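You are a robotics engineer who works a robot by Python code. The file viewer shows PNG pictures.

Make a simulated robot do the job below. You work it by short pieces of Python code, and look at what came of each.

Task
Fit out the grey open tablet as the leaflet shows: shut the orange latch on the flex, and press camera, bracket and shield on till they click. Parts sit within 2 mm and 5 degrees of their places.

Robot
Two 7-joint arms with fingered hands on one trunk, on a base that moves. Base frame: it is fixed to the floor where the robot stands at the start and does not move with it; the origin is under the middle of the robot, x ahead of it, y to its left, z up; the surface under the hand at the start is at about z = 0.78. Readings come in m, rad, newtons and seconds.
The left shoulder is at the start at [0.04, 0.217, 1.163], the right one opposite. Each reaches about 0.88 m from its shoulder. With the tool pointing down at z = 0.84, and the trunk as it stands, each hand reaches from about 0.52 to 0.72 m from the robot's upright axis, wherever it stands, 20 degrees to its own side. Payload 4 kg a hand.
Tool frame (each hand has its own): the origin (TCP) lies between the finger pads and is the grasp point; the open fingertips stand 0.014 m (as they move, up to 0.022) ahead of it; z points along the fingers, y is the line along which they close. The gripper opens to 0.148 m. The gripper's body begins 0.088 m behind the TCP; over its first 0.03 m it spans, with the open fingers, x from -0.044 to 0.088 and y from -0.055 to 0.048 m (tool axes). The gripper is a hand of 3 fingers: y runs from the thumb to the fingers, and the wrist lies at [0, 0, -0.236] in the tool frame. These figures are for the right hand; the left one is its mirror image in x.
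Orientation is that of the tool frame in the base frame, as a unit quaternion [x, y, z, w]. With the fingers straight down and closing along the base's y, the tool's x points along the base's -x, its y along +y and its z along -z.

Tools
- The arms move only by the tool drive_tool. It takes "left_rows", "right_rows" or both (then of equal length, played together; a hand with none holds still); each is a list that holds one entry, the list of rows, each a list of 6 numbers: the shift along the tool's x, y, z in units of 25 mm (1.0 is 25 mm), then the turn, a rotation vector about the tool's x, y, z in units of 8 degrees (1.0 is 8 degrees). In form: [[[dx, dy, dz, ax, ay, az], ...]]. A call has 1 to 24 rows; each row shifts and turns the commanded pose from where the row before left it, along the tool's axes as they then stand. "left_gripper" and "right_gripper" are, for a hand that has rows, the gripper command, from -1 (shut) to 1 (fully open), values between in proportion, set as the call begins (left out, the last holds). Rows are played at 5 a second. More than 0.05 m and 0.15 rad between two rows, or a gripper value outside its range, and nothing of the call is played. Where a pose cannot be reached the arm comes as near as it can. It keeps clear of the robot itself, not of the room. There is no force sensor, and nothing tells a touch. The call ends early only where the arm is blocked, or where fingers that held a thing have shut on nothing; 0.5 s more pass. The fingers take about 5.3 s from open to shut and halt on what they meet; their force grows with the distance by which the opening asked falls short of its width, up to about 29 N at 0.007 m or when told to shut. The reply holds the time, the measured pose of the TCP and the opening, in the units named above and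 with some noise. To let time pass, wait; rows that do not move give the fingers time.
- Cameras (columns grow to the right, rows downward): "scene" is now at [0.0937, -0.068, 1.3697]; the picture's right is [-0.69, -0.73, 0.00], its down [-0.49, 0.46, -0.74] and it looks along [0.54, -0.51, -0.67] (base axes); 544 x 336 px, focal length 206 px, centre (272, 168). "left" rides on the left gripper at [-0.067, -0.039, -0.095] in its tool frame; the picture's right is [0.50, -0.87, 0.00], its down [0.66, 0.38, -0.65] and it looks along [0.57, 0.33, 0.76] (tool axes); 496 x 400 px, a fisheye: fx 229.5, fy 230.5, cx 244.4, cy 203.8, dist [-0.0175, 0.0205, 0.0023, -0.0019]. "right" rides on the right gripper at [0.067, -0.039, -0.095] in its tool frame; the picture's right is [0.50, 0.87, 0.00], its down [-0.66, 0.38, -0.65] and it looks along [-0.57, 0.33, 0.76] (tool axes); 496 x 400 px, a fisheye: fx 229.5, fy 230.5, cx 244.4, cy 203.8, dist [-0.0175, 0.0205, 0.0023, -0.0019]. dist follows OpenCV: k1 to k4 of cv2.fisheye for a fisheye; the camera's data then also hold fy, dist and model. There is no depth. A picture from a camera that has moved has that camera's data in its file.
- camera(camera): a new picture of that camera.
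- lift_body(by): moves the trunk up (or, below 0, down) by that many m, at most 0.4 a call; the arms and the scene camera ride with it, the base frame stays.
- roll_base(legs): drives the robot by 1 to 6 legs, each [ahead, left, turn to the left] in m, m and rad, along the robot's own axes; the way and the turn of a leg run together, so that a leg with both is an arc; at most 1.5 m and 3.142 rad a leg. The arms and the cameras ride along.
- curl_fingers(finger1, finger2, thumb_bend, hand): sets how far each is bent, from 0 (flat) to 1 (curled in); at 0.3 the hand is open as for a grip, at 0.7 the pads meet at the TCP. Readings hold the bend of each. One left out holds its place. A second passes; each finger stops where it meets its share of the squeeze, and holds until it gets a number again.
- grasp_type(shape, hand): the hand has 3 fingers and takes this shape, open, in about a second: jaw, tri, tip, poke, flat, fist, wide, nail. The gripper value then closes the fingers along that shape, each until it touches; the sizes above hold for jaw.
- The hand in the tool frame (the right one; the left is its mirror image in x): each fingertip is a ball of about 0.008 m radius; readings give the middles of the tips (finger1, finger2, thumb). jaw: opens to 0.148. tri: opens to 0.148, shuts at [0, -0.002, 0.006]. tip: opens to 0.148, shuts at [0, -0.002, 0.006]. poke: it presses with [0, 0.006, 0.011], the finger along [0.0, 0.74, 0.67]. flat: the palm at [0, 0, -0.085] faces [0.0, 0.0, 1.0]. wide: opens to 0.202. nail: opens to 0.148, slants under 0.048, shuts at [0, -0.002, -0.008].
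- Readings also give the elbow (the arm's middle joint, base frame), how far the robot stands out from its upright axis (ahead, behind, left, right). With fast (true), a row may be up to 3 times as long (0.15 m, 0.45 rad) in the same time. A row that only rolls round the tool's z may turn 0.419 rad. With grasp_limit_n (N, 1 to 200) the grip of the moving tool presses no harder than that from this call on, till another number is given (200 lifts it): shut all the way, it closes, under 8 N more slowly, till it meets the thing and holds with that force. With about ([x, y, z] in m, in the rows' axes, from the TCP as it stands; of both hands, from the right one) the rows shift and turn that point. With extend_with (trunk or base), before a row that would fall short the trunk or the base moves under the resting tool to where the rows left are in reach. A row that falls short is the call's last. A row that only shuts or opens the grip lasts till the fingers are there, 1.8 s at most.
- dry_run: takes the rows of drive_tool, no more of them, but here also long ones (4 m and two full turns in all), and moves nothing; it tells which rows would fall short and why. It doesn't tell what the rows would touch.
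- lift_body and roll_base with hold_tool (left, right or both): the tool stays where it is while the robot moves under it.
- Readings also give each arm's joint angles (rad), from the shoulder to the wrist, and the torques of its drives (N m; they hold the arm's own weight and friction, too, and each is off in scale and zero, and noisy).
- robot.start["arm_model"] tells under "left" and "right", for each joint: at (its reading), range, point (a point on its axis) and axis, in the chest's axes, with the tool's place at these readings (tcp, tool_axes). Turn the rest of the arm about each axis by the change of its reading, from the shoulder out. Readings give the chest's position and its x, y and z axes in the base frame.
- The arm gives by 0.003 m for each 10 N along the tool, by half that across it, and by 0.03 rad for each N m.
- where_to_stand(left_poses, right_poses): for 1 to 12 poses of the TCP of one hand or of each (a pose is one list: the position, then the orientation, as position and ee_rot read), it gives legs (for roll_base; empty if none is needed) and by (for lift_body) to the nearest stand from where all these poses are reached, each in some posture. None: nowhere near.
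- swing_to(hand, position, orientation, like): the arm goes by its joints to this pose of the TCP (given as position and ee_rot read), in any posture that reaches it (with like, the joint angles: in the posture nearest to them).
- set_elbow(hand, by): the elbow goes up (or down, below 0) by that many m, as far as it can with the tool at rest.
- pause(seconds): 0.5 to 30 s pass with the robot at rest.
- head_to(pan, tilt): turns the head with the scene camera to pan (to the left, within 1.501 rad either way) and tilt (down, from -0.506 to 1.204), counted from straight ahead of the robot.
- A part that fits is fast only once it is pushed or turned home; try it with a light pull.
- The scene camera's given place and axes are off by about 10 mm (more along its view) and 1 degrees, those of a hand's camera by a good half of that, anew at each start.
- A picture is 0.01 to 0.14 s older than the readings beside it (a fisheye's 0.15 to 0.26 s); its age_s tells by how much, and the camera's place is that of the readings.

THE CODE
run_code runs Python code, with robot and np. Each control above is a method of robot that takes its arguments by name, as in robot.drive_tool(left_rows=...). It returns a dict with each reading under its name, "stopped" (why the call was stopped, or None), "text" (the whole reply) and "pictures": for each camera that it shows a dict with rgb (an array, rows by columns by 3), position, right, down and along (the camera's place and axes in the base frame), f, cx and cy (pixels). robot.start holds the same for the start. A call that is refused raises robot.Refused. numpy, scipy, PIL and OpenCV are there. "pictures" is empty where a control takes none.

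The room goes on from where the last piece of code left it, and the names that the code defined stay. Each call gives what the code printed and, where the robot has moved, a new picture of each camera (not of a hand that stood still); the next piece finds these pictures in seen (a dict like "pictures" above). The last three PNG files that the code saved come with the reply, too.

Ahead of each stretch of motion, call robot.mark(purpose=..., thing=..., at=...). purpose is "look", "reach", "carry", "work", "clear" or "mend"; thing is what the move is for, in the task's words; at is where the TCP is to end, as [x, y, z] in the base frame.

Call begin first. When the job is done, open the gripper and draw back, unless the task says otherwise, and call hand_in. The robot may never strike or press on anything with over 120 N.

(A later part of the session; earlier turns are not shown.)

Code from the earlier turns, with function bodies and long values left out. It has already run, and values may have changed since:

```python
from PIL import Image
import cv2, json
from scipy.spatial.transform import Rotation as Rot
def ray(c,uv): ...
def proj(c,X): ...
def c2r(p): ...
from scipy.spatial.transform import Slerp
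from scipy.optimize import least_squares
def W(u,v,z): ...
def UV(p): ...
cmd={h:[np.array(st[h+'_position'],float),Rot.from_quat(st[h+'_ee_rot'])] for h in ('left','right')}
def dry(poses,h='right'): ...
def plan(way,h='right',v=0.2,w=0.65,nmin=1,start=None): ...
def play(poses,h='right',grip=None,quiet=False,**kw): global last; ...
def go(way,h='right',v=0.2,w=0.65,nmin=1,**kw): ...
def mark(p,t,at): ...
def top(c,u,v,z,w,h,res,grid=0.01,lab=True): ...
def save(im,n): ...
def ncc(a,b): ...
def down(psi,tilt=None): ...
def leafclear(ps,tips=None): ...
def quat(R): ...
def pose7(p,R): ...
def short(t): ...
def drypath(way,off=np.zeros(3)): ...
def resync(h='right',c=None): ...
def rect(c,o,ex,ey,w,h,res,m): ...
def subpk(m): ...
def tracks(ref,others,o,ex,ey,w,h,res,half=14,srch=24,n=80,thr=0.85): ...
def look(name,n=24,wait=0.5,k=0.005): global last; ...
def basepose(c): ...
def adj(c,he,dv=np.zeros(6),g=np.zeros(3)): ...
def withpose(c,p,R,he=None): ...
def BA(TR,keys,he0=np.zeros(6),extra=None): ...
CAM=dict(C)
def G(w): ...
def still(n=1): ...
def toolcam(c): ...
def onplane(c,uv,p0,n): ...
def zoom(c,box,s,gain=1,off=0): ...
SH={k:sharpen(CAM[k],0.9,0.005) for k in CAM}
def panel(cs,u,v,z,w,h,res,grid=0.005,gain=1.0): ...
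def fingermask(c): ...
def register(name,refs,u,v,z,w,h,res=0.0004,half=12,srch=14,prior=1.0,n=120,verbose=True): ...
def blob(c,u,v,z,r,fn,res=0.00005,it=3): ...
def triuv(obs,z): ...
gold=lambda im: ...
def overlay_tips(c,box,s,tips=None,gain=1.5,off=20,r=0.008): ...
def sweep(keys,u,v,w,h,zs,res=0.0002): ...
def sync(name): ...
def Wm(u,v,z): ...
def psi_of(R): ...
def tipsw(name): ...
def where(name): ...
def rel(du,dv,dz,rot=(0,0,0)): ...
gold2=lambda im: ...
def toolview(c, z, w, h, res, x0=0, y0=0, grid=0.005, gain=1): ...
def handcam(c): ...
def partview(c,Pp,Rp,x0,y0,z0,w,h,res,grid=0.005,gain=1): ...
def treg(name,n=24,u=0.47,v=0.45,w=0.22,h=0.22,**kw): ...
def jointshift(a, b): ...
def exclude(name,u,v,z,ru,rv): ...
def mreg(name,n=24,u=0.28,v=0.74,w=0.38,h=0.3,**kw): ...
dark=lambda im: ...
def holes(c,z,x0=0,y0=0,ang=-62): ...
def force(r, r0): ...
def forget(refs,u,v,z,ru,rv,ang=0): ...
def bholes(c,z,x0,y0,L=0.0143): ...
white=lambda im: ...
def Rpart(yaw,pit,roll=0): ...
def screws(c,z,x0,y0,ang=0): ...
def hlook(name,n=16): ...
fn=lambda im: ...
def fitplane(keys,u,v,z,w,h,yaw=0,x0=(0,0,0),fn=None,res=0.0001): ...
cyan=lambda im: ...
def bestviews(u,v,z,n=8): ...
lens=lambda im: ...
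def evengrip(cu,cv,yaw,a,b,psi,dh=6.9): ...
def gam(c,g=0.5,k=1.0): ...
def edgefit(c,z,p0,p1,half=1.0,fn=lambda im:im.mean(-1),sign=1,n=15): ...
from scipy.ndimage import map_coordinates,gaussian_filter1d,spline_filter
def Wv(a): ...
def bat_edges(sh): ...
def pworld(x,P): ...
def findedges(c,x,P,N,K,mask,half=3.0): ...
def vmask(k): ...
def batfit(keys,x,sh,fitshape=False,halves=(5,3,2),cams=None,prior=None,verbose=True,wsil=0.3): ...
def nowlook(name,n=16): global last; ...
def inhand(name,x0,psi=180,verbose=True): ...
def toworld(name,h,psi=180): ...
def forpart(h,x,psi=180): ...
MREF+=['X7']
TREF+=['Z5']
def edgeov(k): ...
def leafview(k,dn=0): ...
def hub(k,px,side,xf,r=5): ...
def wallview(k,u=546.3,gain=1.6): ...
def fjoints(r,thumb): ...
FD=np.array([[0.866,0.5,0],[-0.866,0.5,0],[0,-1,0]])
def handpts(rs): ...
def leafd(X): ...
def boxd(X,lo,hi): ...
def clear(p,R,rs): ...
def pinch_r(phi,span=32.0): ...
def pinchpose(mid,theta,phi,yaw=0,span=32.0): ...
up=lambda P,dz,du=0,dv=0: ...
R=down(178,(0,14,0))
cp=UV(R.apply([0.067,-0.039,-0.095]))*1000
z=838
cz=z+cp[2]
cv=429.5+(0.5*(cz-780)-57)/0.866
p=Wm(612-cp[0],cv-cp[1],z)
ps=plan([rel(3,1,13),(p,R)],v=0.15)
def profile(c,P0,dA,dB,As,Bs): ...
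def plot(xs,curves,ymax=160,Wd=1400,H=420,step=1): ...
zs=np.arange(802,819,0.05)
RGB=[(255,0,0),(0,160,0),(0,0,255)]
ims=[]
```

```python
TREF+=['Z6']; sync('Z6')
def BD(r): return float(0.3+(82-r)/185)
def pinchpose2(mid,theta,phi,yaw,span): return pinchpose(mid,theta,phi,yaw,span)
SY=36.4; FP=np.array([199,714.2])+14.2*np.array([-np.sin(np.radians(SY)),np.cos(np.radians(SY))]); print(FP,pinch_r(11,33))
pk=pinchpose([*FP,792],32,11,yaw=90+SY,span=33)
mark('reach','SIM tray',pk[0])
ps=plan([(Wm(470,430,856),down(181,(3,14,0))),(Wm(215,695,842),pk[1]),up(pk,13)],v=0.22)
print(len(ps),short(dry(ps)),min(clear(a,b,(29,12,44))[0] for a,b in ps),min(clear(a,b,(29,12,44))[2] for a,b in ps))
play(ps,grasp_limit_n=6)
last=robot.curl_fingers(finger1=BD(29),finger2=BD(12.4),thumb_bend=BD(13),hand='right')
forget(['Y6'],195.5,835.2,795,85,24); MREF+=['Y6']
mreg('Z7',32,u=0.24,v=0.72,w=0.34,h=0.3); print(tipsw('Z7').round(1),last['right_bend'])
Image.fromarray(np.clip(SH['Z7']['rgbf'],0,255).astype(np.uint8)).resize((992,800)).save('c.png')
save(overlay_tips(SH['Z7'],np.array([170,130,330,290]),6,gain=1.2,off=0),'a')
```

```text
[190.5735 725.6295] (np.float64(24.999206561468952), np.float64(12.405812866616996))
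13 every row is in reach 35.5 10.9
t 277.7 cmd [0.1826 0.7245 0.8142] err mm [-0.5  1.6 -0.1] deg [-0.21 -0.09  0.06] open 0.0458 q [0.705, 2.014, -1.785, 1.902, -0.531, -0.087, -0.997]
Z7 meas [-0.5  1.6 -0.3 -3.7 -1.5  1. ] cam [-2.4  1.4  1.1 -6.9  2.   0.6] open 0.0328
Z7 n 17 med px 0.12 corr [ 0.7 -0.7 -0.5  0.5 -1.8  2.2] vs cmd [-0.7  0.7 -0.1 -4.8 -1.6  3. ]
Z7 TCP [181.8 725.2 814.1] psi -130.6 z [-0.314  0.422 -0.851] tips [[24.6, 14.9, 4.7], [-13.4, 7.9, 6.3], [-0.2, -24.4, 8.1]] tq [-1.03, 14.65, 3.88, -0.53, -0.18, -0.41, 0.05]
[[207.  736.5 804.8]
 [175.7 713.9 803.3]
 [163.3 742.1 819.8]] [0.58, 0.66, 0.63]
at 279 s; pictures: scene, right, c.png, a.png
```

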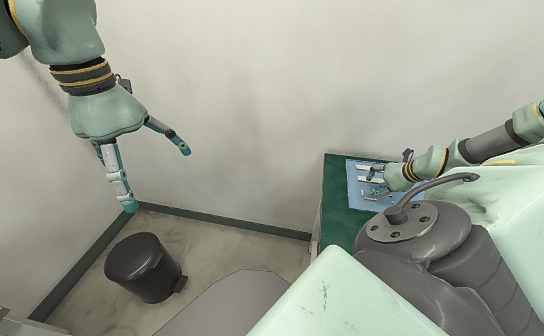

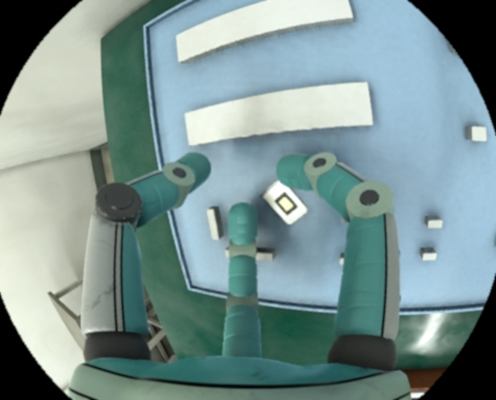

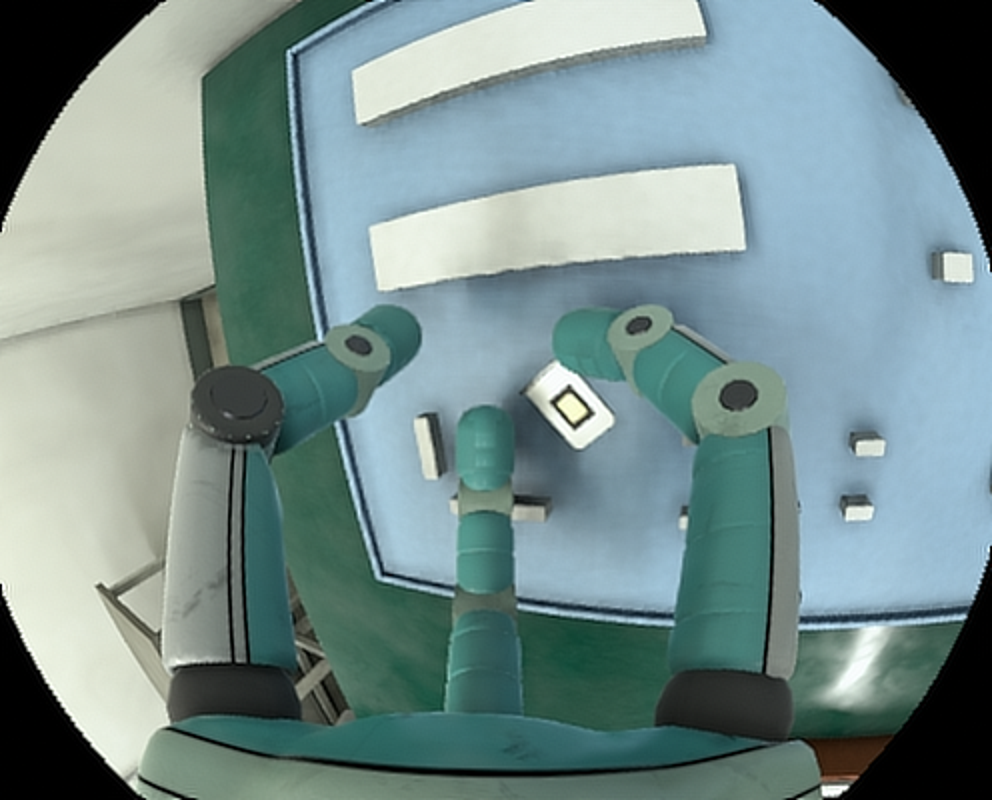

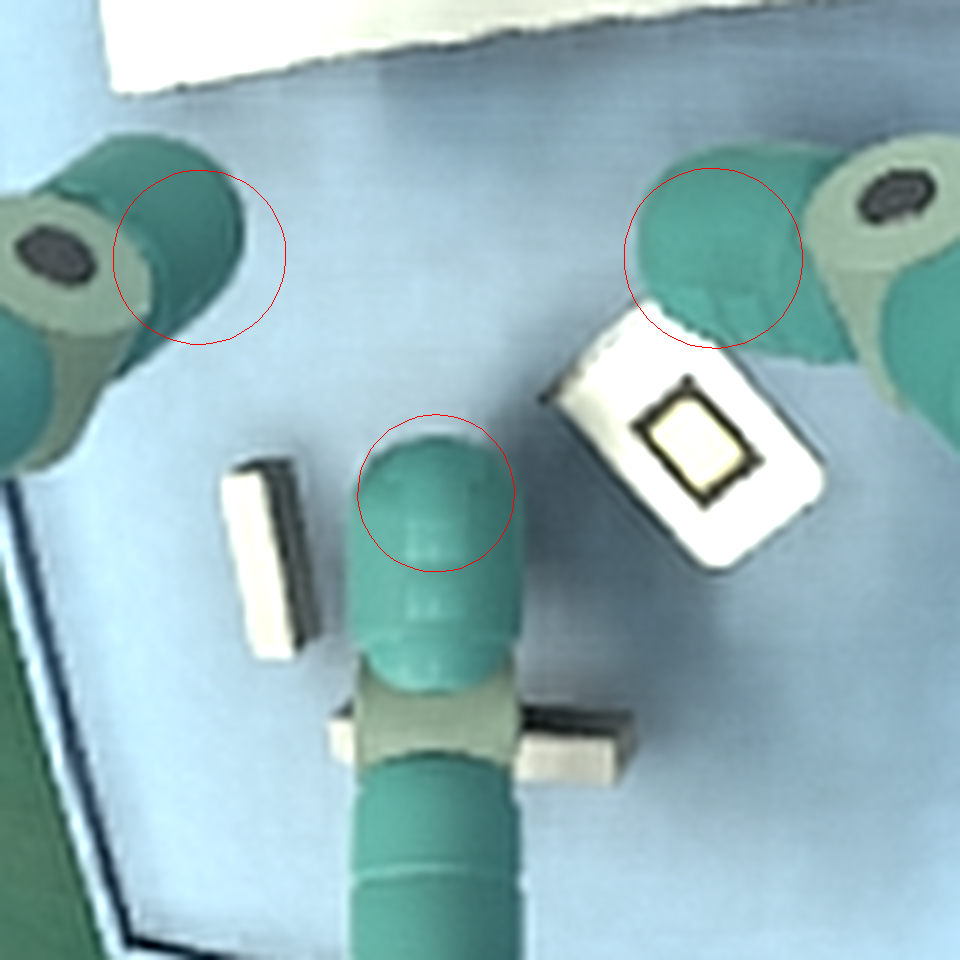

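```python
mreg('Z8',32,u=0.24,v=0.72,w=0.34,h=0.3); print(tipsw('Z8').round(1),last['right_bend'])
save(overlay_tips(SH['Z8'],np.array([170,130,330,290]),6,gain=1.0,off=0),'a')
print(CAM['Z8']['rgbf'][185:222:3,268:306:3].mean(-1).round())
```

```text
Z8 meas [-0.5  1.6 -0.3 -3.7 -1.5  1. ] cam [-2.4  1.4  1.1 -6.9  2.   0.6] open 0.0278
Z8 n 16 med px 0.13 corr [ 0.7 -0.8 -0.6  0.5 -1.9  2.2] vs cmd [-0.7  0.7 -0.2 -4.8 -1.7  3. ]
Z8 TCP [181.8 725.2 814. ] psi -130.6 z [-0.314  0.422 -0.851] tips [[24.6, 14.9, 4.7], [-12.4, 6.5, 6.0], [-0.7, -18.7, 7.6]] tq [-1.22, 14.36, 3.53, 0.03, -0.17, -0.45, 0.01]
[[207.1 736.5 804.8]
 [175.6 715.2 804.4]
 [166.8 738.3 817.2]] [0.58, 0.67, 0.65]
[[119. 172. 225. 252. 252. 223. 146. 113. 111. 117. 110. 112. 112.]
 [128. 215. 251. 252. 252. 252. 251. 193. 111. 124. 122. 116. 115.]
 [167. 224. 243. 250. 252. 241. 250. 252. 179. 131. 149. 153. 149.]
 [164. 192. 225. 247. 218. 100. 149. 251. 251. 158. 141. 150. 153.]
 [130. 166. 212. 183.  73. 171. 143. 154. 251. 248. 148. 144. 154.]
 [103. 147. 142.  60. 176. 236. 237. 140. 158. 251. 243. 132. 151.]
 [ 76. 135. 162.  81. 197. 233. 236. 235. 129. 189. 250. 227. 136.]
 [ 62. 101. 168. 184.  87. 214. 234. 235. 177.  83. 235. 247. 216.]
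 [ 67.  65. 134. 200. 191. 101. 217. 161.  90. 207. 247. 244. 242.]
 [ 72.  72.  70. 155. 217. 186.  79.  94. 225. 246. 243. 242. 229.]
 [ 75.  76.  72.  70. 171. 222. 190. 230. 240. 240. 241. 212. 136.]
 [ 77.  78.  76.  75.  76. 194. 217. 223. 229. 237. 185. 137. 141.]
 [ 78.  80.  80.  79.  80.  93. 198. 217. 215. 159. 134. 138. 143.]]
at 280 s; pictures: scene, right, a.png
```

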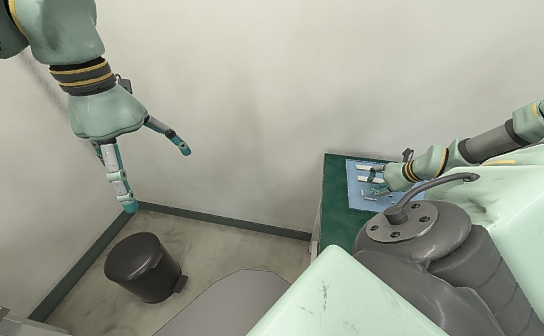

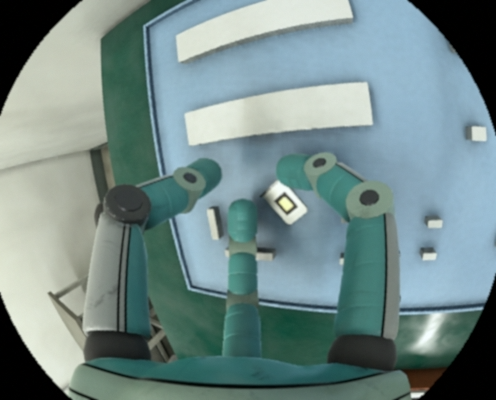

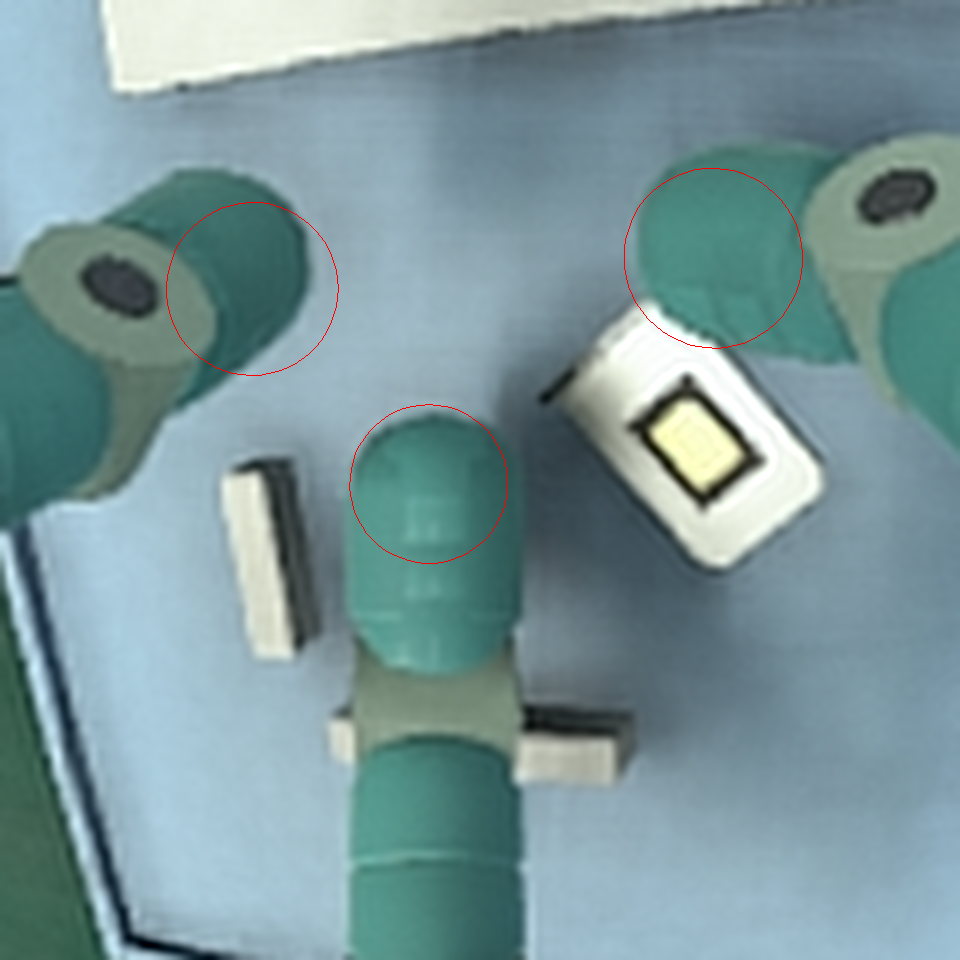

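```python
def ballfit(k,i,arc=(-80,80),fixr=None,show=None):
    c=CAM[k]; ct=toolcam(c); t=np.array(c['rd']['right_fingertips'])[i]; r=np.hypot(*t[:2])*1000
    J=fjoints(r,i==2); ax=(J[3,0]-J[2,0])*FD[i]+(J[3,1]-J[2,1])*np.array([0,0,1.])
    im=c['rgbf'].astype(float); sp=[spline_filter(im[...,j]) for j in range(3)]; cen=t.copy(); R=7.6
    for half in (3.0,1.8,1.2):
        d=cen-ct['position']; d/=np.linalg.norm(d); a=ax-d*(ax@d); a/=np.linalg.norm(a); b=np.cross(d,a)
        th=np.radians(np.arange(arc[0],arc[1]+1,5)); s=np.arange(R-half,R+half,0.03); pts=[]
        for w in th:
            q=proj(ct,cen+s[:,None]/1000*(np.cos(w)*a+np.sin(w)*b)); v=np.stack([map_coordinates(x,[q[:,1],q[:,0]],order=3,prefilter=False) for x in sp],1)
            g=np.linalg.norm(np.gradient(gaussian_filter1d(v,6,axis=0),axis=0),axis=1); j=np.argmax(g)
            if 5<j<len(s)-6: pts.append([s[j]*np.cos(w),s[j]*np.sin(w)])
        pts=np.array(pts); f=least_squares(lambda x:np.r_[np.hypot(*(pts-x[:2]).T)-x[2],(x[2]-(fixr or 7.6))*(30 if fixr else 0.3)],[0,0,R],loss='soft_l1',f_scale=0.15)
        cen=cen+(f.x[0]*a+f.x[1]*b)/1000; R=f.x[2]
    e=(cen-t)*1000
    return cen,round(R,2),np.round([e@a,e@b],2),round(float(np.median(np.abs(f.fun))),2)
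for k in ['X7','X8','Y6','Y7','Y5','Z5','W1','X1','Z8']:
    print(k,[ballfit(k,i)[1:] for i in (0,1)])
```

```text
X7 [(np.float64(9.09), array([-1.62,  0.31]), 0.06), (np.float64(9.11), array([-1.64,  0.19]), 0.1)]
X8 [(np.float64(10.9), array([-2.75,  2.03]), 0.18), (np.float64(8.92), array([ 0.75, -0.54]), 0.42)]
Y6 [(np.float64(9.03), array([-1.62,  0.85]), 0.04), (np.float64(9.08), array([-1.11, -0.07]), 0.08)]
Y7 [(np.float64(9.07), array([-1.31,  1.25]), 0.25), (np.float64(8.92), array([-0.09, -0.07]), 0.2)]
Y5 [(np.float64(9.43), array([-1.23, -0.27]), 0.17), (np.float64(8.94), array([-0.44,  0.55]), 0.09)]
Z5 [(np.float64(9.36), array([-1.37,  0.64]), 0.16), (np.float64(8.99), array([-1.71, -0.54]), 0.13)]
W1 [(np.float64(8.06), array([-0.  ,  1.15]), 0.29), (np.float64(8.64), array([0.68, 0.07]), 0.12)]
X1 [(np.float64(10.71), array([-3.42, -0.91]), 0.25), (np.float64(8.75), array([-0.8 ,  0.22]), 0.06)]
Z8 [(np.float64(8.79), array([-1.67,  1.4 ]), 0.12), (np.float64(9.16), array([-1.93,  0.81]), 0.17)]
at 280 s; pictures: none, as the robot has not moved
```

```python
from scipy.special import erf
def simxy(c,x,rays,dz=0):
    Rp=Rpart(*x[3:6]); o=UV(Rp.inv().apply(c['position']-Wm(*x[:3])))*1000; d=UV(Rp.inv().apply(rays))
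    return o[:2]+d[:,:2]*((dz-o[2])/d[:,2])[:,None]
def simprep(k,c,x,lim=(11.0,-14.8,12.0),extra=None):
    q=proj(c,pworld(x,[[i*12,j,0] for i in(-1,1) for j in(-16,16)])); lo=q.min(0).astype(int); hi=q.max(0).astype(int)+1
    px=np.stack(np.meshgrid(np.arange(lo[0],hi[0]),np.arange(lo[1],hi[1])),-1).reshape(-1,2); xy=simxy(c,x,ray(c,px.astype(float)))
    im=CAM[k]['rgbf']; fm=((im[...,1]-im[...,0])>0.30*im[...,1])&(im[...,2]<im[...,1]*1.06)&(im[...,2]>im[...,1]*0.86)&(im[...,1]>40)
    fm=cv2.dilate(cv2.morphologyEx(fm.astype(np.uint8),cv2.MORPH_OPEN,np.ones((7,7),np.uint8)),cv2.getStructuringElement(cv2.MORPH_ELLIPSE,(9,9)))>0
    m=(np.abs(xy[:,0])<lim[0])&(xy[:,1]>lim[1])&(xy[:,1]<lim[2])&~fm[px[:,1],px[:,0]]
    if extra: m&=extra(xy)
    px=px[m]; pf=px.astype(float); R0=ray(c,pf); xy=xy[m]
    Jx=simxy(c,x,ray(c,pf+[1,0]))-xy; Jy=simxy(c,x,ray(c,pf+[0,1]))-xy
    return dict(c=c,px=px,rays=R0,Jx=Jx,Jy=Jy,I=im[px[:,1],px[:,0]].astype(float),xy0=xy/12)
def simres(D,x,sh,sig,bias,ret=False):
    a,b,ch,ca,cb,ga,gb,cz,th=sh
    def hp(xy,n,d,bs): n=np.array(n,float); s=np.hypot(D['Jx']@n,D['Jy']@n); return 0.5+0.5*erf(((d-xy@n)/s+bs)/(sig*1.4142))
    def rect(xy,a,b,bs): return (hp(xy,(1,0),a,bs)+hp(xy,(-1,0),a,bs)-1)*(hp(xy,(0,1),b,bs)+hp(xy,(0,-1),b,bs)-1)
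    def plate(xy,bs): return np.minimum(hp(xy,(1,0),a,bs)*hp(xy,(-1,0),a,bs)*hp(xy,(0,-1),b,bs),hp(xy,(1,-1),a+b-ch,bs)*hp(xy,(-1,-1),a+b-ch,bs))
    p=simxy(D['c'],x,D['rays']); pc=simxy(D['c'],x,D['rays'],cz); pb=simxy(D['c'],x,D['rays'],-th)
    Mp=plate(p,bias); Ms=np.maximum(plate(pb,0),Mp); Mc=rect(pc,ca,cb,-bias); Mg=rect(pc,ga,gb,bias)
    X,Y=D['xy0'].T; P1=[X*0+1,X,Y]; P2=P1+[X*X,X*Y,Y*Y]; P3=P2+[X**3,X*X*Y,X*Y*Y,Y**3]
    A=np.stack([(1-Ms)*t for t in P3]+[(Ms-Mp)]+[(Mp-Mc)*t for t in P3]+[Mc-Mg]+[Mg*t for t in P1],1)
    co=np.linalg.solve(A.T@A+1e-3*np.eye(A.shape[1]),A.T@D['I']); r=A@co-D['I']
    return (A@co) if ret else r.ravel()
def simfit(keys,x,sh,cams=None,fitshape=False,free=(0,1,2,3,4,5),prior=None,verbose=True,its=2,**kw):
    x=np.array(x,float); xi=x.copy(); sh=np.array(sh,float); cams=cams or [CAM[k] for k in keys]; n=len(keys); free=list(free); nf=len(free)
    e=np.r_[1.0,np.zeros(n)]
    for it in range(its):
        Ds=[simprep(k,c,x,**kw) for k,c in zip(keys,cams)]
        def f(y):
            xx=x.copy(); xx[free]=y[:nf]; s_=y[nf+1+n:] if fitshape else sh
            r=np.concatenate([simres(D,xx,s_,y[nf],y[nf+1+i]) for i,D in enumerate(Ds)])/15
            return np.r_[r,y[nf+1:nf+1+n]/0.3,[] if prior is None else (xx-xi)/prior]
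        s=least_squares(f,np.r_[x[free],e,sh if fitshape else []],loss='soft_l1',f_scale=0.5,diff_step=None,x_scale='jac',max_nfev=40)
        x[free]=s.x[:nf]; e=s.x[nf:nf+1+n]; sh=s.x[nf+1+n:] if fitshape else sh
    sd=np.sqrt(np.diag(np.linalg.pinv(s.jac.T@s.jac)))
    if verbose: print(keys if n<3 else '','sim',x.round(2),'sd',sd[:nf].round(2),'sig,bias',e.round(2),'rms',(np.sqrt(np.mean(s.fun**2))*15).round(1),sh.round(2) if fitshape else '')
    return x,sh
import time; t0=time.time()
xS,SHS=simfit(['V1','V2','U2','U4','U1','X1','Z8'],[199,714.2,786.05,36.4,2.4,0],[8.75,12.4,1.8,4.6,6.2,3.3,4.4,0.1,1.6],fitshape=True); print(time.time()-t0)
for k in ['V1','V2','U2','U4','X1','Z7','Z8']: simfit([k],xS,SHS)
simfit(['Z8'],xS,SHS,free=(0,1,3))
```

```text
sim [198.92 714.22 785.91  37.29   2.43   0.13] sd [0.   0.01 0.05 0.04 0.12 0.12] sig,bias [ 0.91 -0.18 -0.23 -0.09 -0.12 -0.13  0.    0.04] rms 5.5 [ 8.87 12.64  1.92  4.73  6.22  3.27  4.28  0.11  1.29]
4.504128456115723
['V1'] sim [198.92 714.38 785.58  37.31   2.89  -0.09] sd [0.02 0.08 0.2  0.13 0.41 0.4 ] sig,bias [ 0.87 -0.19] rms 2.9 
['V2'] sim [198.9  714.32 785.71  37.35   2.78  -0.04] sd [0.02 0.07 0.16 0.11 0.31 0.31] sig,bias [ 0.87 -0.25] rms 2.8 
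['U2'] sim [198.89 714.4  785.6   37.29   2.78  -0.21] sd [0.11 0.1  0.2  0.12 0.23 0.33] sig,bias [ 0.89 -0.11] rms 3.3 
['U4'] sim [199.08 714.04 786.25  37.45   2.12   0.5 ] sd [0.06 0.1  0.17 0.11 0.21 0.3 ] sig,bias [ 0.87 -0.14] rms 2.9 
['X1'] sim [199.46 714.46 786.98  37.82   1.3   -0.56] sd [0.16 0.05 0.33 0.22 0.49 0.36] sig,bias [0.92 0.01] rms 3.4 
['Z7'] sim [198.93 714.05 787.04  37.63   2.2    0.01] sd [0.08 0.09 0.28 0.21 0.51 0.37] sig,bias [ 0.91 -0.09] rms 5.4 
['Z8'] sim [199.07 714.23 787.61  37.53   3.74   0.04] sd [0.09 0.1  0.31 0.21 0.55 0.38] sig,bias [ 0.9  -0.09] rms 5.8 
['Z8'] sim [198.61 713.72 785.91  37.77   2.43   0.13] sd [0.01 0.01 0.14] sig,bias [ 0.9  -0.08] rms 6.1
at 280 s; pictures: none, as the robot has not moved
```

```python
def truetips(k,verbose=True):
    c=CAM[k]; ct=toolcam(c); T=np.array(c['rd']['right_fingertips']).copy()
    for i in (0,1):
        cen,R,e,res=ballfit(k,i,fixr=9.0); r=np.hypot(*T[i,:2])*1000; J=fjoints(r,False); ax=(J[3,0]-J[2,0])*FD[i]+(J[3,1]-J[2,1])*np.array([0,0,1.])
        d=cen-ct['position']; d/=np.linalg.norm(d); a=ax-d*(ax@d); a/=np.linalg.norm(a)
        if verbose: print('tip',i,e,res)
        T[i]=cen+0.0014*a
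    return T
def insim(k,T,x): c=CAM[k]; return (UV(Rpart(x[3],0,0).inv().apply(c['tp']+c['tR'].apply(T)-Wm(x[0],x[1],0)))*1000).round(2)
x8s=np.array([198.61,713.72,785.91,37.6,2.43,0.13])
T8=truetips('Z8'); print(T8*1000); print(insim('Z8',T8,x8s)); print(insim('Z8',np.array(last['right_fingertips']),x8s))
Rl=Rpart(x8s[3],0,0).inv()*CAM['Z8']['tR']
for i in (0,1): print('close dir',UV(Rl.apply(-FD[i])).round(2),'lateral',UV(Rl.apply(np.cross(FD[i],[0,0,1]))).round(2))
print('cam',insim('Z8',np.array([[0.067,-0.039,-0.095]]),x8s))
```

```text
tip 0 [-1.94  1.41] 0.11
tip 1 [-1.74  0.82] 0.16
[[ 25.9762  14.9097   5.333 ]
 [-12.2318   7.3486   5.7987]
 [ -0.7    -18.7      7.6   ]]
[[ 21.94  13.39 804.37]
 [-17.    14.45 804.1 ]
 [-10.19  38.9  817.16]]
[[ 20.57  12.87 804.78]
 [-17.31  15.24 804.35]
 [-10.19  38.9  817.16]]
close dir [-0.94  0.29  0.17] lateral [0.34 0.8  0.5 ]
close dir [0.77 0.54 0.34] lateral [ 0.64 -0.65 -0.4 ]
cam [[ 52.07  11.77 921.61]]
at 280 s; pictures: none, as the robot has not moved
```

```python
def simmove(dx,dy,dz,rot=(0,0,0),about=None,yaw=None,frm=None):
    Ry=Rpart(x8s[3] if yaw is None else yaw,0,0); p,R=frm or cmd['right']; Q=Rot.from_rotvec(Ry.apply(W(*np.radians(rot))))
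    a=p+R.apply(about if about is not None else [0,0,0]); return a+Q.apply(p-a)+Ry.apply(Wm(dx,dy,dz)),Q*R
sync('Z8')
go([simmove(-0.3,-0.6,-11.3,(0,1.6,0),about=T8[1])],v=0.025,nmin=3)
mreg('Z9',32,u=0.24,v=0.72,w=0.34,h=0.3)
x9s,_=simfit(['Z9'],x8s,SHS,free=(0,1,3)); simfit(['Z9'],x9s,SHS)
T9=truetips('Z9'); print(insim('Z9',T9,x9s)); print(insim('Z9',np.array(last['right_fingertips']),x9s))
def simview(k,x,dz=0,gain=1.0,c=None): return partview(c or SH[k],Wm(*x[:3]),Rpart(*x[3:6]),0,0.005,dz/1000,0.056,0.044,0.00006,0.002,gain)
save(simview('Z9',x9s),'a')
```

```text
t 281.3 cmd [0.1822 0.7247 0.8024] err mm [ 3.4 -0.8 -0.2] deg [ 0.34 -0.09 -0.16] open 0.0215 q [0.813, 2.0, -1.871, 1.866, -0.565, -0.045, -1.005]
Z9 meas [ 3.4 -0.6  1.2  7.9 -2.1 -3.3] cam [ 1.8  0.1  2.2  5.6  1.  -2.6] open 0.0221
Z9 n 17 med px 0.11 corr [-0.2  0.1 -0.6  1.5 -2.8  3.3] vs cmd [ 2.4 -0.2  1.1  8.2 -3.3  0.4]
Z9 TCP [184.6 724.6 803.5] psi -131.2 z [-0.331  0.414 -0.848] tips [[25.2, 14.3, 4.9], [-12.4, 6.5, 6.0], [0.0, -13.5, 6.0]] tq [-1.22, 11.54, 2.47, 0.1, -0.1, -0.06, 0.0]
['Z9'] sim [199.01 713.78 785.91  37.24   2.43   0.13] sd [0.01 0.01 0.12] sig,bias [ 0.93 -0.04] rms 6.0 
['Z9'] sim [199.39 714.17 787.08  36.94   3.05  -0.05] sd [0.08 0.08 0.25 0.19 0.42 0.3 ] sig,bias [ 0.94 -0.05] rms 5.8 
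tip 0 [-0.21 -0.76] 0.31
tip 1 [-0.76  1.78] 0.57
[[ 20.92  12.18 794.29]
 [-14.7   12.54 793.05]
 [ -7.36  31.76 805.49]]
[[ 22.21  11.78 793.87]
 [-16.18  13.2  794.03]
 [ -7.36  31.76 805.49]]
at 282 s; pictures: scene, right, a.png
```

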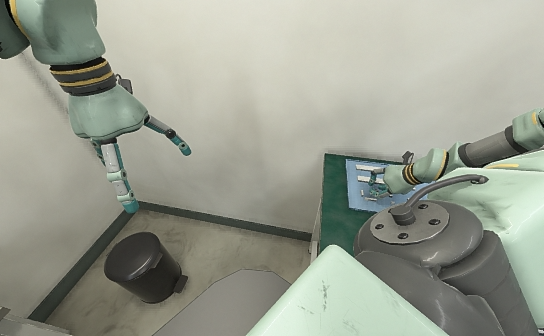

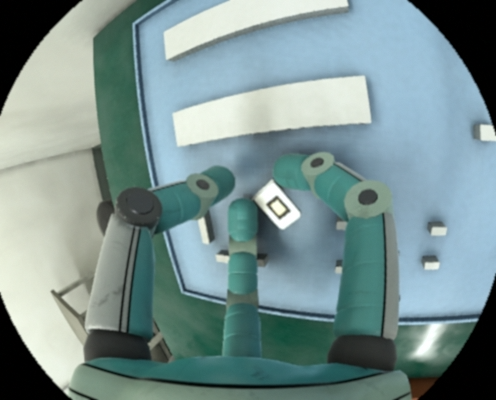

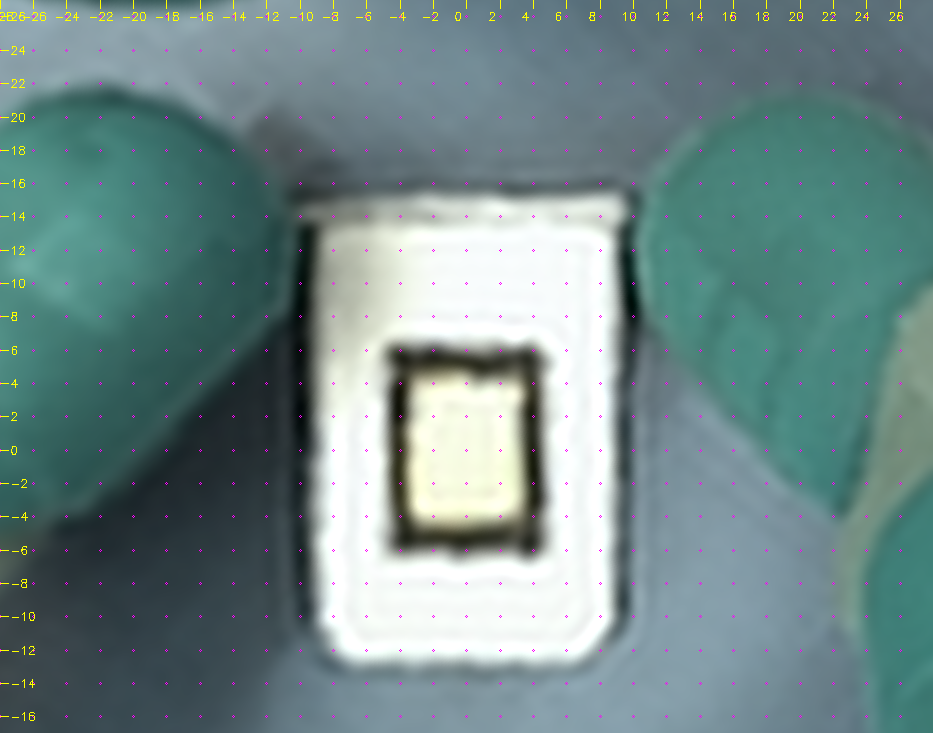

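```python
print(insim('Z9',T8,x9s)[:2])
r0=last
play([simmove(-1.1,1.3,-0.3),simmove(-1.1,1.4,-2.6)])
mreg('Z10',32,u=0.24,v=0.72,w=0.34,h=0.3); print(force(last,r0))
x10s,_=simfit(['Z10'],x9s,SHS,free=(0,1,3)); simfit(['Z10'],x10s,SHS)
print(insim('Z10',T8,x10s)[:2]); print(insim('Z10',np.array(last['right_fingertips']),x10s))
save(simview('Z10',x10s),'a')
```

```text
[[ 23.08  11.62 793.25]
 [-15.86  12.41 793.77]]
t 282.8 cmd [0.1804 0.7251 0.7998] err mm [5.  0.4 2.2] deg [ 0.61 -0.39 -0.28] open 0.0213 q [0.798, 1.995, -1.862, 1.866, -0.559, -0.059, -1.002]
Z10 meas [ 3.9 -0.4  2.1 10.6 -6.8 -4.8] cam [ 3.2  0.7  3.9  7.8 -4.  -3.3] open 0.0216
Z10 n 16 med px 0.12 corr [ 0.4 -0.1 -0.   1.1 -2.5  1.7] vs cmd [ 4.   0.1  3.  10.2 -7.9 -2.3]
Z10 TCP [184.4 725.2 802.8] psi -131.2 z [-0.325  0.416 -0.849] tips [[24.8, 14.4, 4.3], [-11.9, 6.3, 6.1], [0.0, -13.5, 6.0]] tq [-1.41, 9.08, 2.86, 0.97, -0.08, 0.32, 0.06]
[ 2.6 -0.9  4.1]
['Z10'] sim [199.45 714.05 785.91  35.31   2.43   0.13] sd [0.01 0.01 0.11] sig,bias [0.94 0.02] rms 5.1 
['Z10'] sim [199.85 714.47 787.16  35.08   3.11  -0.31] sd [0.07 0.07 0.22 0.17 0.37 0.27] sig,bias [0.94 0.  ] rms 4.8 
[[ 22.47  12.96 792.67]
 [-16.48  12.55 793.01]]
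[[ 21.24  12.63 793.71]
 [-16.37  13.64 793.33]
 [ -8.63  32.18 804.74]]
at 283 s; pictures: scene, a.png
```

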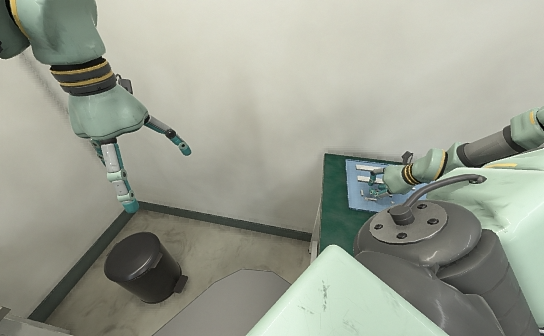

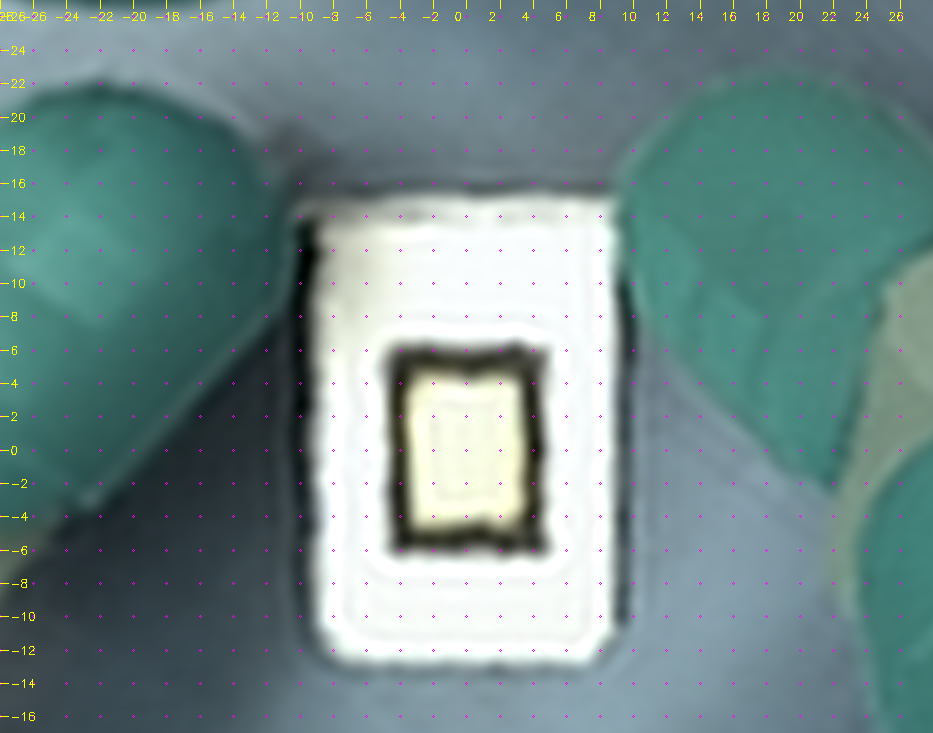

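```python
def shift(k0,k1,box):
    x0,y0,x1,y1=box; f=lambda k:(lambda im:((im[...,1]-im[...,0])/(im.mean(-1)+15)).astype(np.float32))(CAM[k]['rgbf'])
    a,b=f(k0),f(k1); yy,xx=np.mgrid[y0:y1,x0:x1]; t=a[y0:y1,x0:x1]; t=(t-t.mean())/t.std()
    def r(d): s=map_coordinates(b,[yy+d[1],xx+d[0]],order=3); return ((s-s.mean())/s.std()-t).ravel()
    return least_squares(r,[0.01,0.01],diff_step=None).x.round(2)
for nm,box in [('B tip',(224,195,250,215)),('B hub',(226,234,260,262)),('B knuckle',(222,288,262,312)),('A tip',(272,150,300,172)),('A hub',(303,148,338,178)),('A knuckle',(345,180,395,220))]:
    print(nm,shift('Z8','Z9',box),shift('Z9','Z10',box))
save(np.hstack([zoom(SH[k],np.array([200,185,290,330]),6,1.5,0) for k in ['Z8','Z9','Z10']]),'a')
print('A',hub('Z10',(369,198),'f',0.0105),hub('Z10',(319,163),'f',0.0085))
print('post',sweep(['V1','U1','X1','X7'],0.168,0.677,0.046,0.008,np.arange(0.786,0.795,0.0002)))
save(panel(['V1','X7','Z10'],0.172,0.69,0.791,0.05,0.05,0.0001),'b')
ct=toolcam(CAM['Z10'])
for row in (240,247,254,300):
    d=ray(ct,np.array([[242.5,row]]))[0]; print(row,[(z,round(float((ct['position']+d*(z/1000-ct['position'][2])/d[2])@FD[1]*1000),1)) for z in (-45,-40,-20,-15,-10,-5)])
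```

```text
B tip [ 0.25 -0.5 ] [-0.22 -0.43]
B hub [ 0.41 -0.49] [-0.3  -0.37]
B knuckle [-0.19 -0.2 ] [-0.35 -0.09]
A tip [-3.03  0.23] [-1.41  0.86]
A hub [-2.43 -0.22] [-1.09  0.55]
A knuckle [-1.44 -0.45] [-0.67  0.05]
A [ 56.6 -45.3] [ 44.1 -10.7]
post (np.float64(0.7916), np.float64(0.846))
240 [(-45, -17.9), (-40, -12.1), (-20, 11.3), (-15, 17.1), (-10, 23.0), (-5, 28.8)]
247 [(-45, -14.0), (-40, -7.8), (-20, 17.1), (-15, 23.3), (-10, 29.5), (-5, 35.7)]
254 [(-45, -9.8), (-40, -3.2), (-20, 23.3), (-15, 29.9), (-10, 36.5), (-5, 43.1)]
300 [(-45, 30.3), (-40, 40.8), (-20, 82.5), (-15, 92.9), (-10, 103.4), (-5, 113.8)]
at 283 s; pictures: a.png, b.png
```

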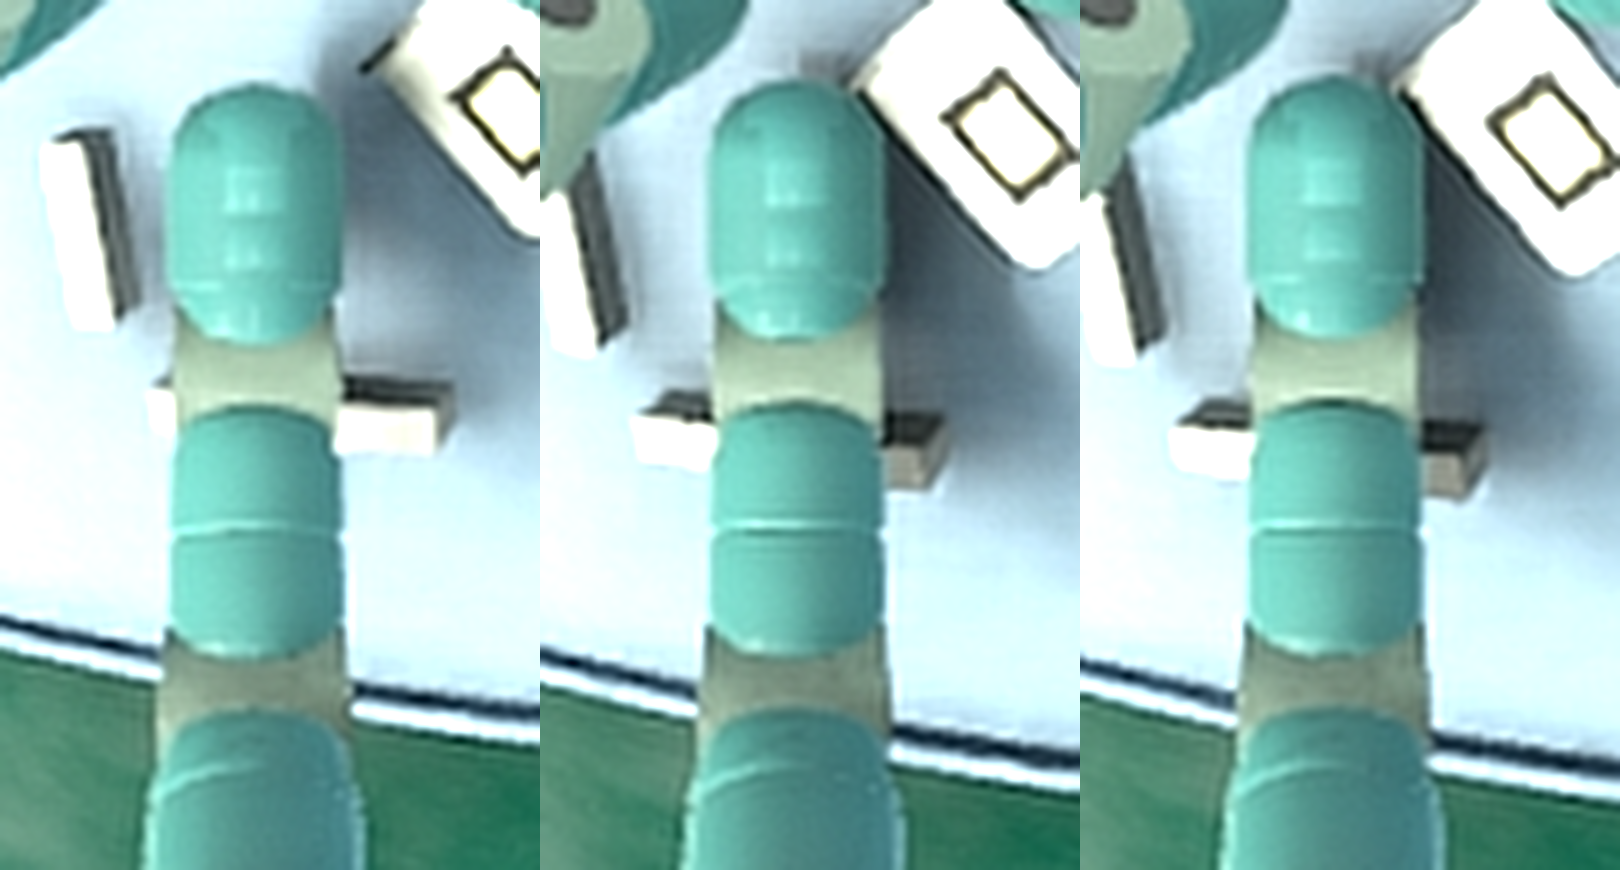

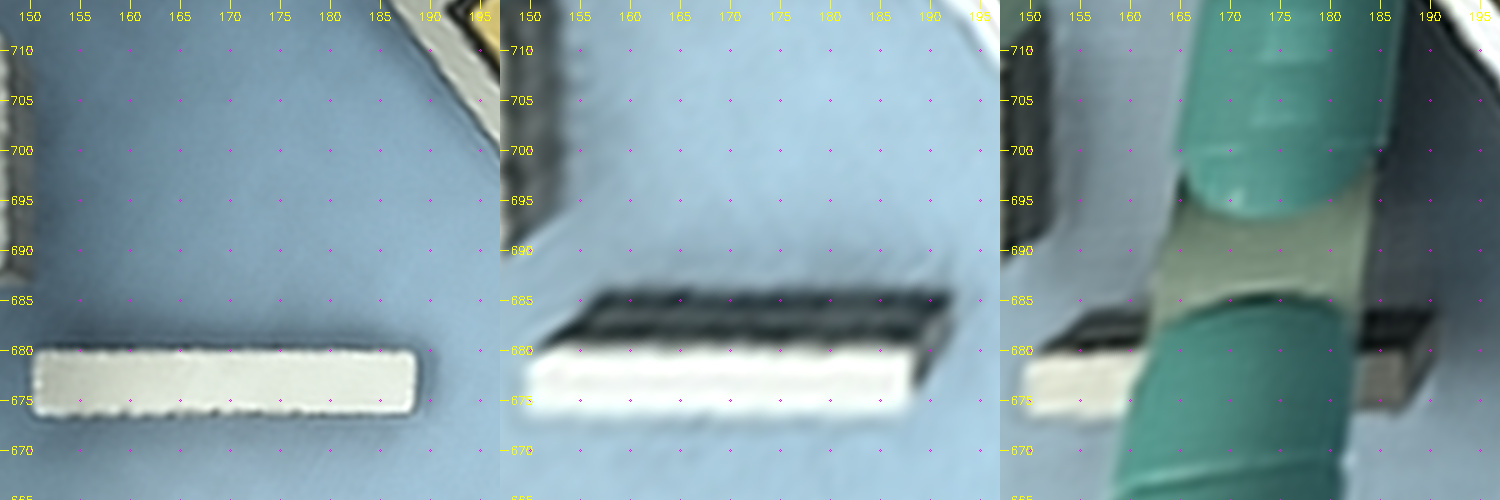

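```python
last=robot.curl_fingers(finger1=BD(25.0),hand='right')
mreg('Z11',32,u=0.24,v=0.72,w=0.34,h=0.3)
x11s,_=simfit(['Z11'],x10s,SHS,free=(0,1,3)); simfit(['Z11'],x11s,SHS)
print(insim('Z11',np.array(last['right_fingertips']),x11s),last['right_bend'])
FB=[('B tip',(224,195,250,215)),('B hub',(226,234,260,262)),('A tip',(268,150,296,172)),('A hub',(300,148,336,178))]
for nm,box in FB: print(nm,shift('Z10','Z11',box))
save(simview('Z11',x11s),'a')
```

```text
Z11 meas [ 3.7 -0.9  2.6  5.5 -3.4 -3.2] cam [ 2.2  0.   3.6  4.  -2.3 -3.4] open 0.0206
Z11 n 13 med px 0.13 corr [-0.1  0.1 -0.9  2.  -3.   1.8] vs cmd [ 2.9 -0.3  2.2  6.8 -5.8 -1.5]
Z11 TCP [183.3 724.8 802. ] psi -131.3 z [-0.328  0.413 -0.85 ] tips [[24.2, 13.3, 3.1], [-10.6, 5.3, 5.9], [-0.5, -13.9, 6.0]] tq [-1.64, 9.84, 3.55, 0.85, -0.12, 0.06, 0.06]
['Z11'] sim [199.47 714.22 785.91  34.51   2.43   0.13] sd [0.01 0.01 0.1 ] sig,bias [ 0.93 -0.01] rms 4.6 
['Z11'] sim [199.67 714.44 786.56  34.65   2.12   0.3 ] sd [0.07 0.07 0.21 0.17 0.37 0.27] sig,bias [ 0.94 -0.02] rms 4.4 
[[ 19.02  13.25 794.42]
 [-16.76  14.52 793.42]
 [-10.9   32.44 804.15]] [0.6, 0.68, 0.67]
B tip [ 0.2  -1.06]
B hub [ 0.12 -0.93]
A tip [-0.66 -0.96]
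A hub [-0.01 -1.05]
at 285 s; pictures: scene, a.png
```

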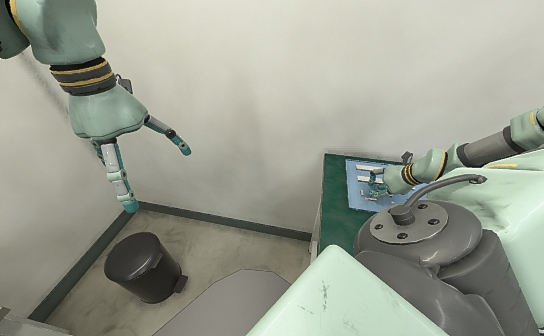

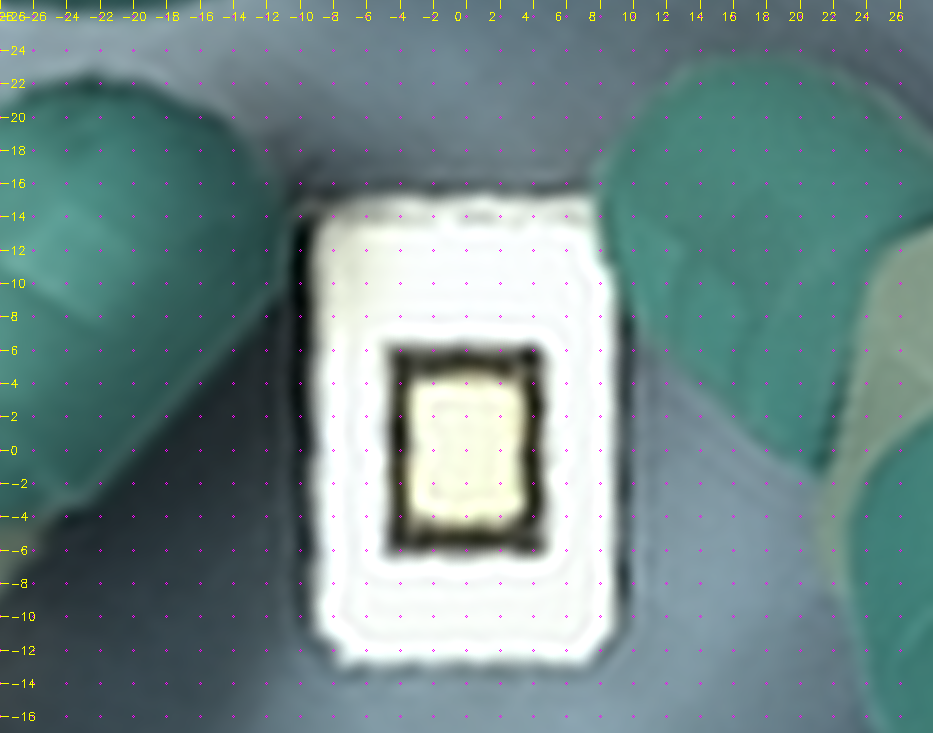

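```python
r0=last; c0=list(cmd['right'])
tgt=simmove(-0.8,0.5,-1.0,frm=(CAM['Z11']['tp'],CAM['Z11']['tR']))
tgt=(tgt[0],Slerp([0,1],Rot.concatenate([c0[1],tgt[1]]))(0.6))
play([tgt]); print(force(last,r0),(np.array(last['right_fingertips'])*1000).round(1).tolist())
mreg('Z12',32,u=0.24,v=0.72,w=0.34,h=0.3)
x12s,_=simfit(['Z12'],x11s,SHS,free=(0,1,3)); simfit(['Z12'],x12s,SHS)
print(insim('Z12',np.array(last['right_fingertips']),x12s),last['right_bend'])
for nm,box in FB: print(nm,shift('Z11','Z12',box))
save(simview('Z12',x12s),'a')
```

```text
t 286.0 cmd [0.1824 0.7247 0.801 ] err mm [ 1.6 -0.1  1.9] deg [ 0.24 -0.15 -0.3 ] open 0.0199 q [0.801, 1.995, -1.864, 1.866, -0.56, -0.056, -1.002]
[-1.7 -0.1 -1.6] [[24.4, 11.6, 4.2], [-10.6, 5.3, 5.9], [-0.5, -13.9, 6.0]]
Z12 meas [ 1.5  0.   2.   4.1 -2.5 -5.2] cam [-0.2  0.9  2.1  3.7 -0.8 -2.2] open 0.0202
Z12 n 15 med px 0.12 corr [ 0.9  0.4 -0.8  1.  -2.1  2.1] vs cmd [ 1.6  0.8  1.2  5.  -3.7 -1.6]
Z12 TCP [184.  725.6 802.3] psi -131.3 z [-0.326  0.416 -0.849] tips [[23.3, 12.8, 3.8], [-12.0, 6.3, 5.1], [-0.5, -13.9, 6.0]] tq [-2.27, 11.65, 2.62, 0.95, -0.06, 0.08, 0.05]
['Z12'] sim [199.42 714.19 785.91  34.81   2.43   0.13] sd [0.01 0.01 0.1 ] sig,bias [ 0.92 -0.02] rms 5.1 
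['Z12'] sim [199.56 714.33 786.34  34.76   2.57   0.46] sd [0.07 0.07 0.22 0.18 0.39 0.28] sig,bias [ 0.93 -0.03] rms 5.0 
[[ 19.14  13.98 794.32]
 [-16.77  13.35 793.68]
 [ -9.68  32.74 804.41]] [0.6, 0.67, 0.67]
B tip [-0.45  1.26]
B hub [-0.3   1.28]
A tip [-1.06  1.37]
A hub [-1.31  1.19]
at 286 s; pictures: scene, a.png
```

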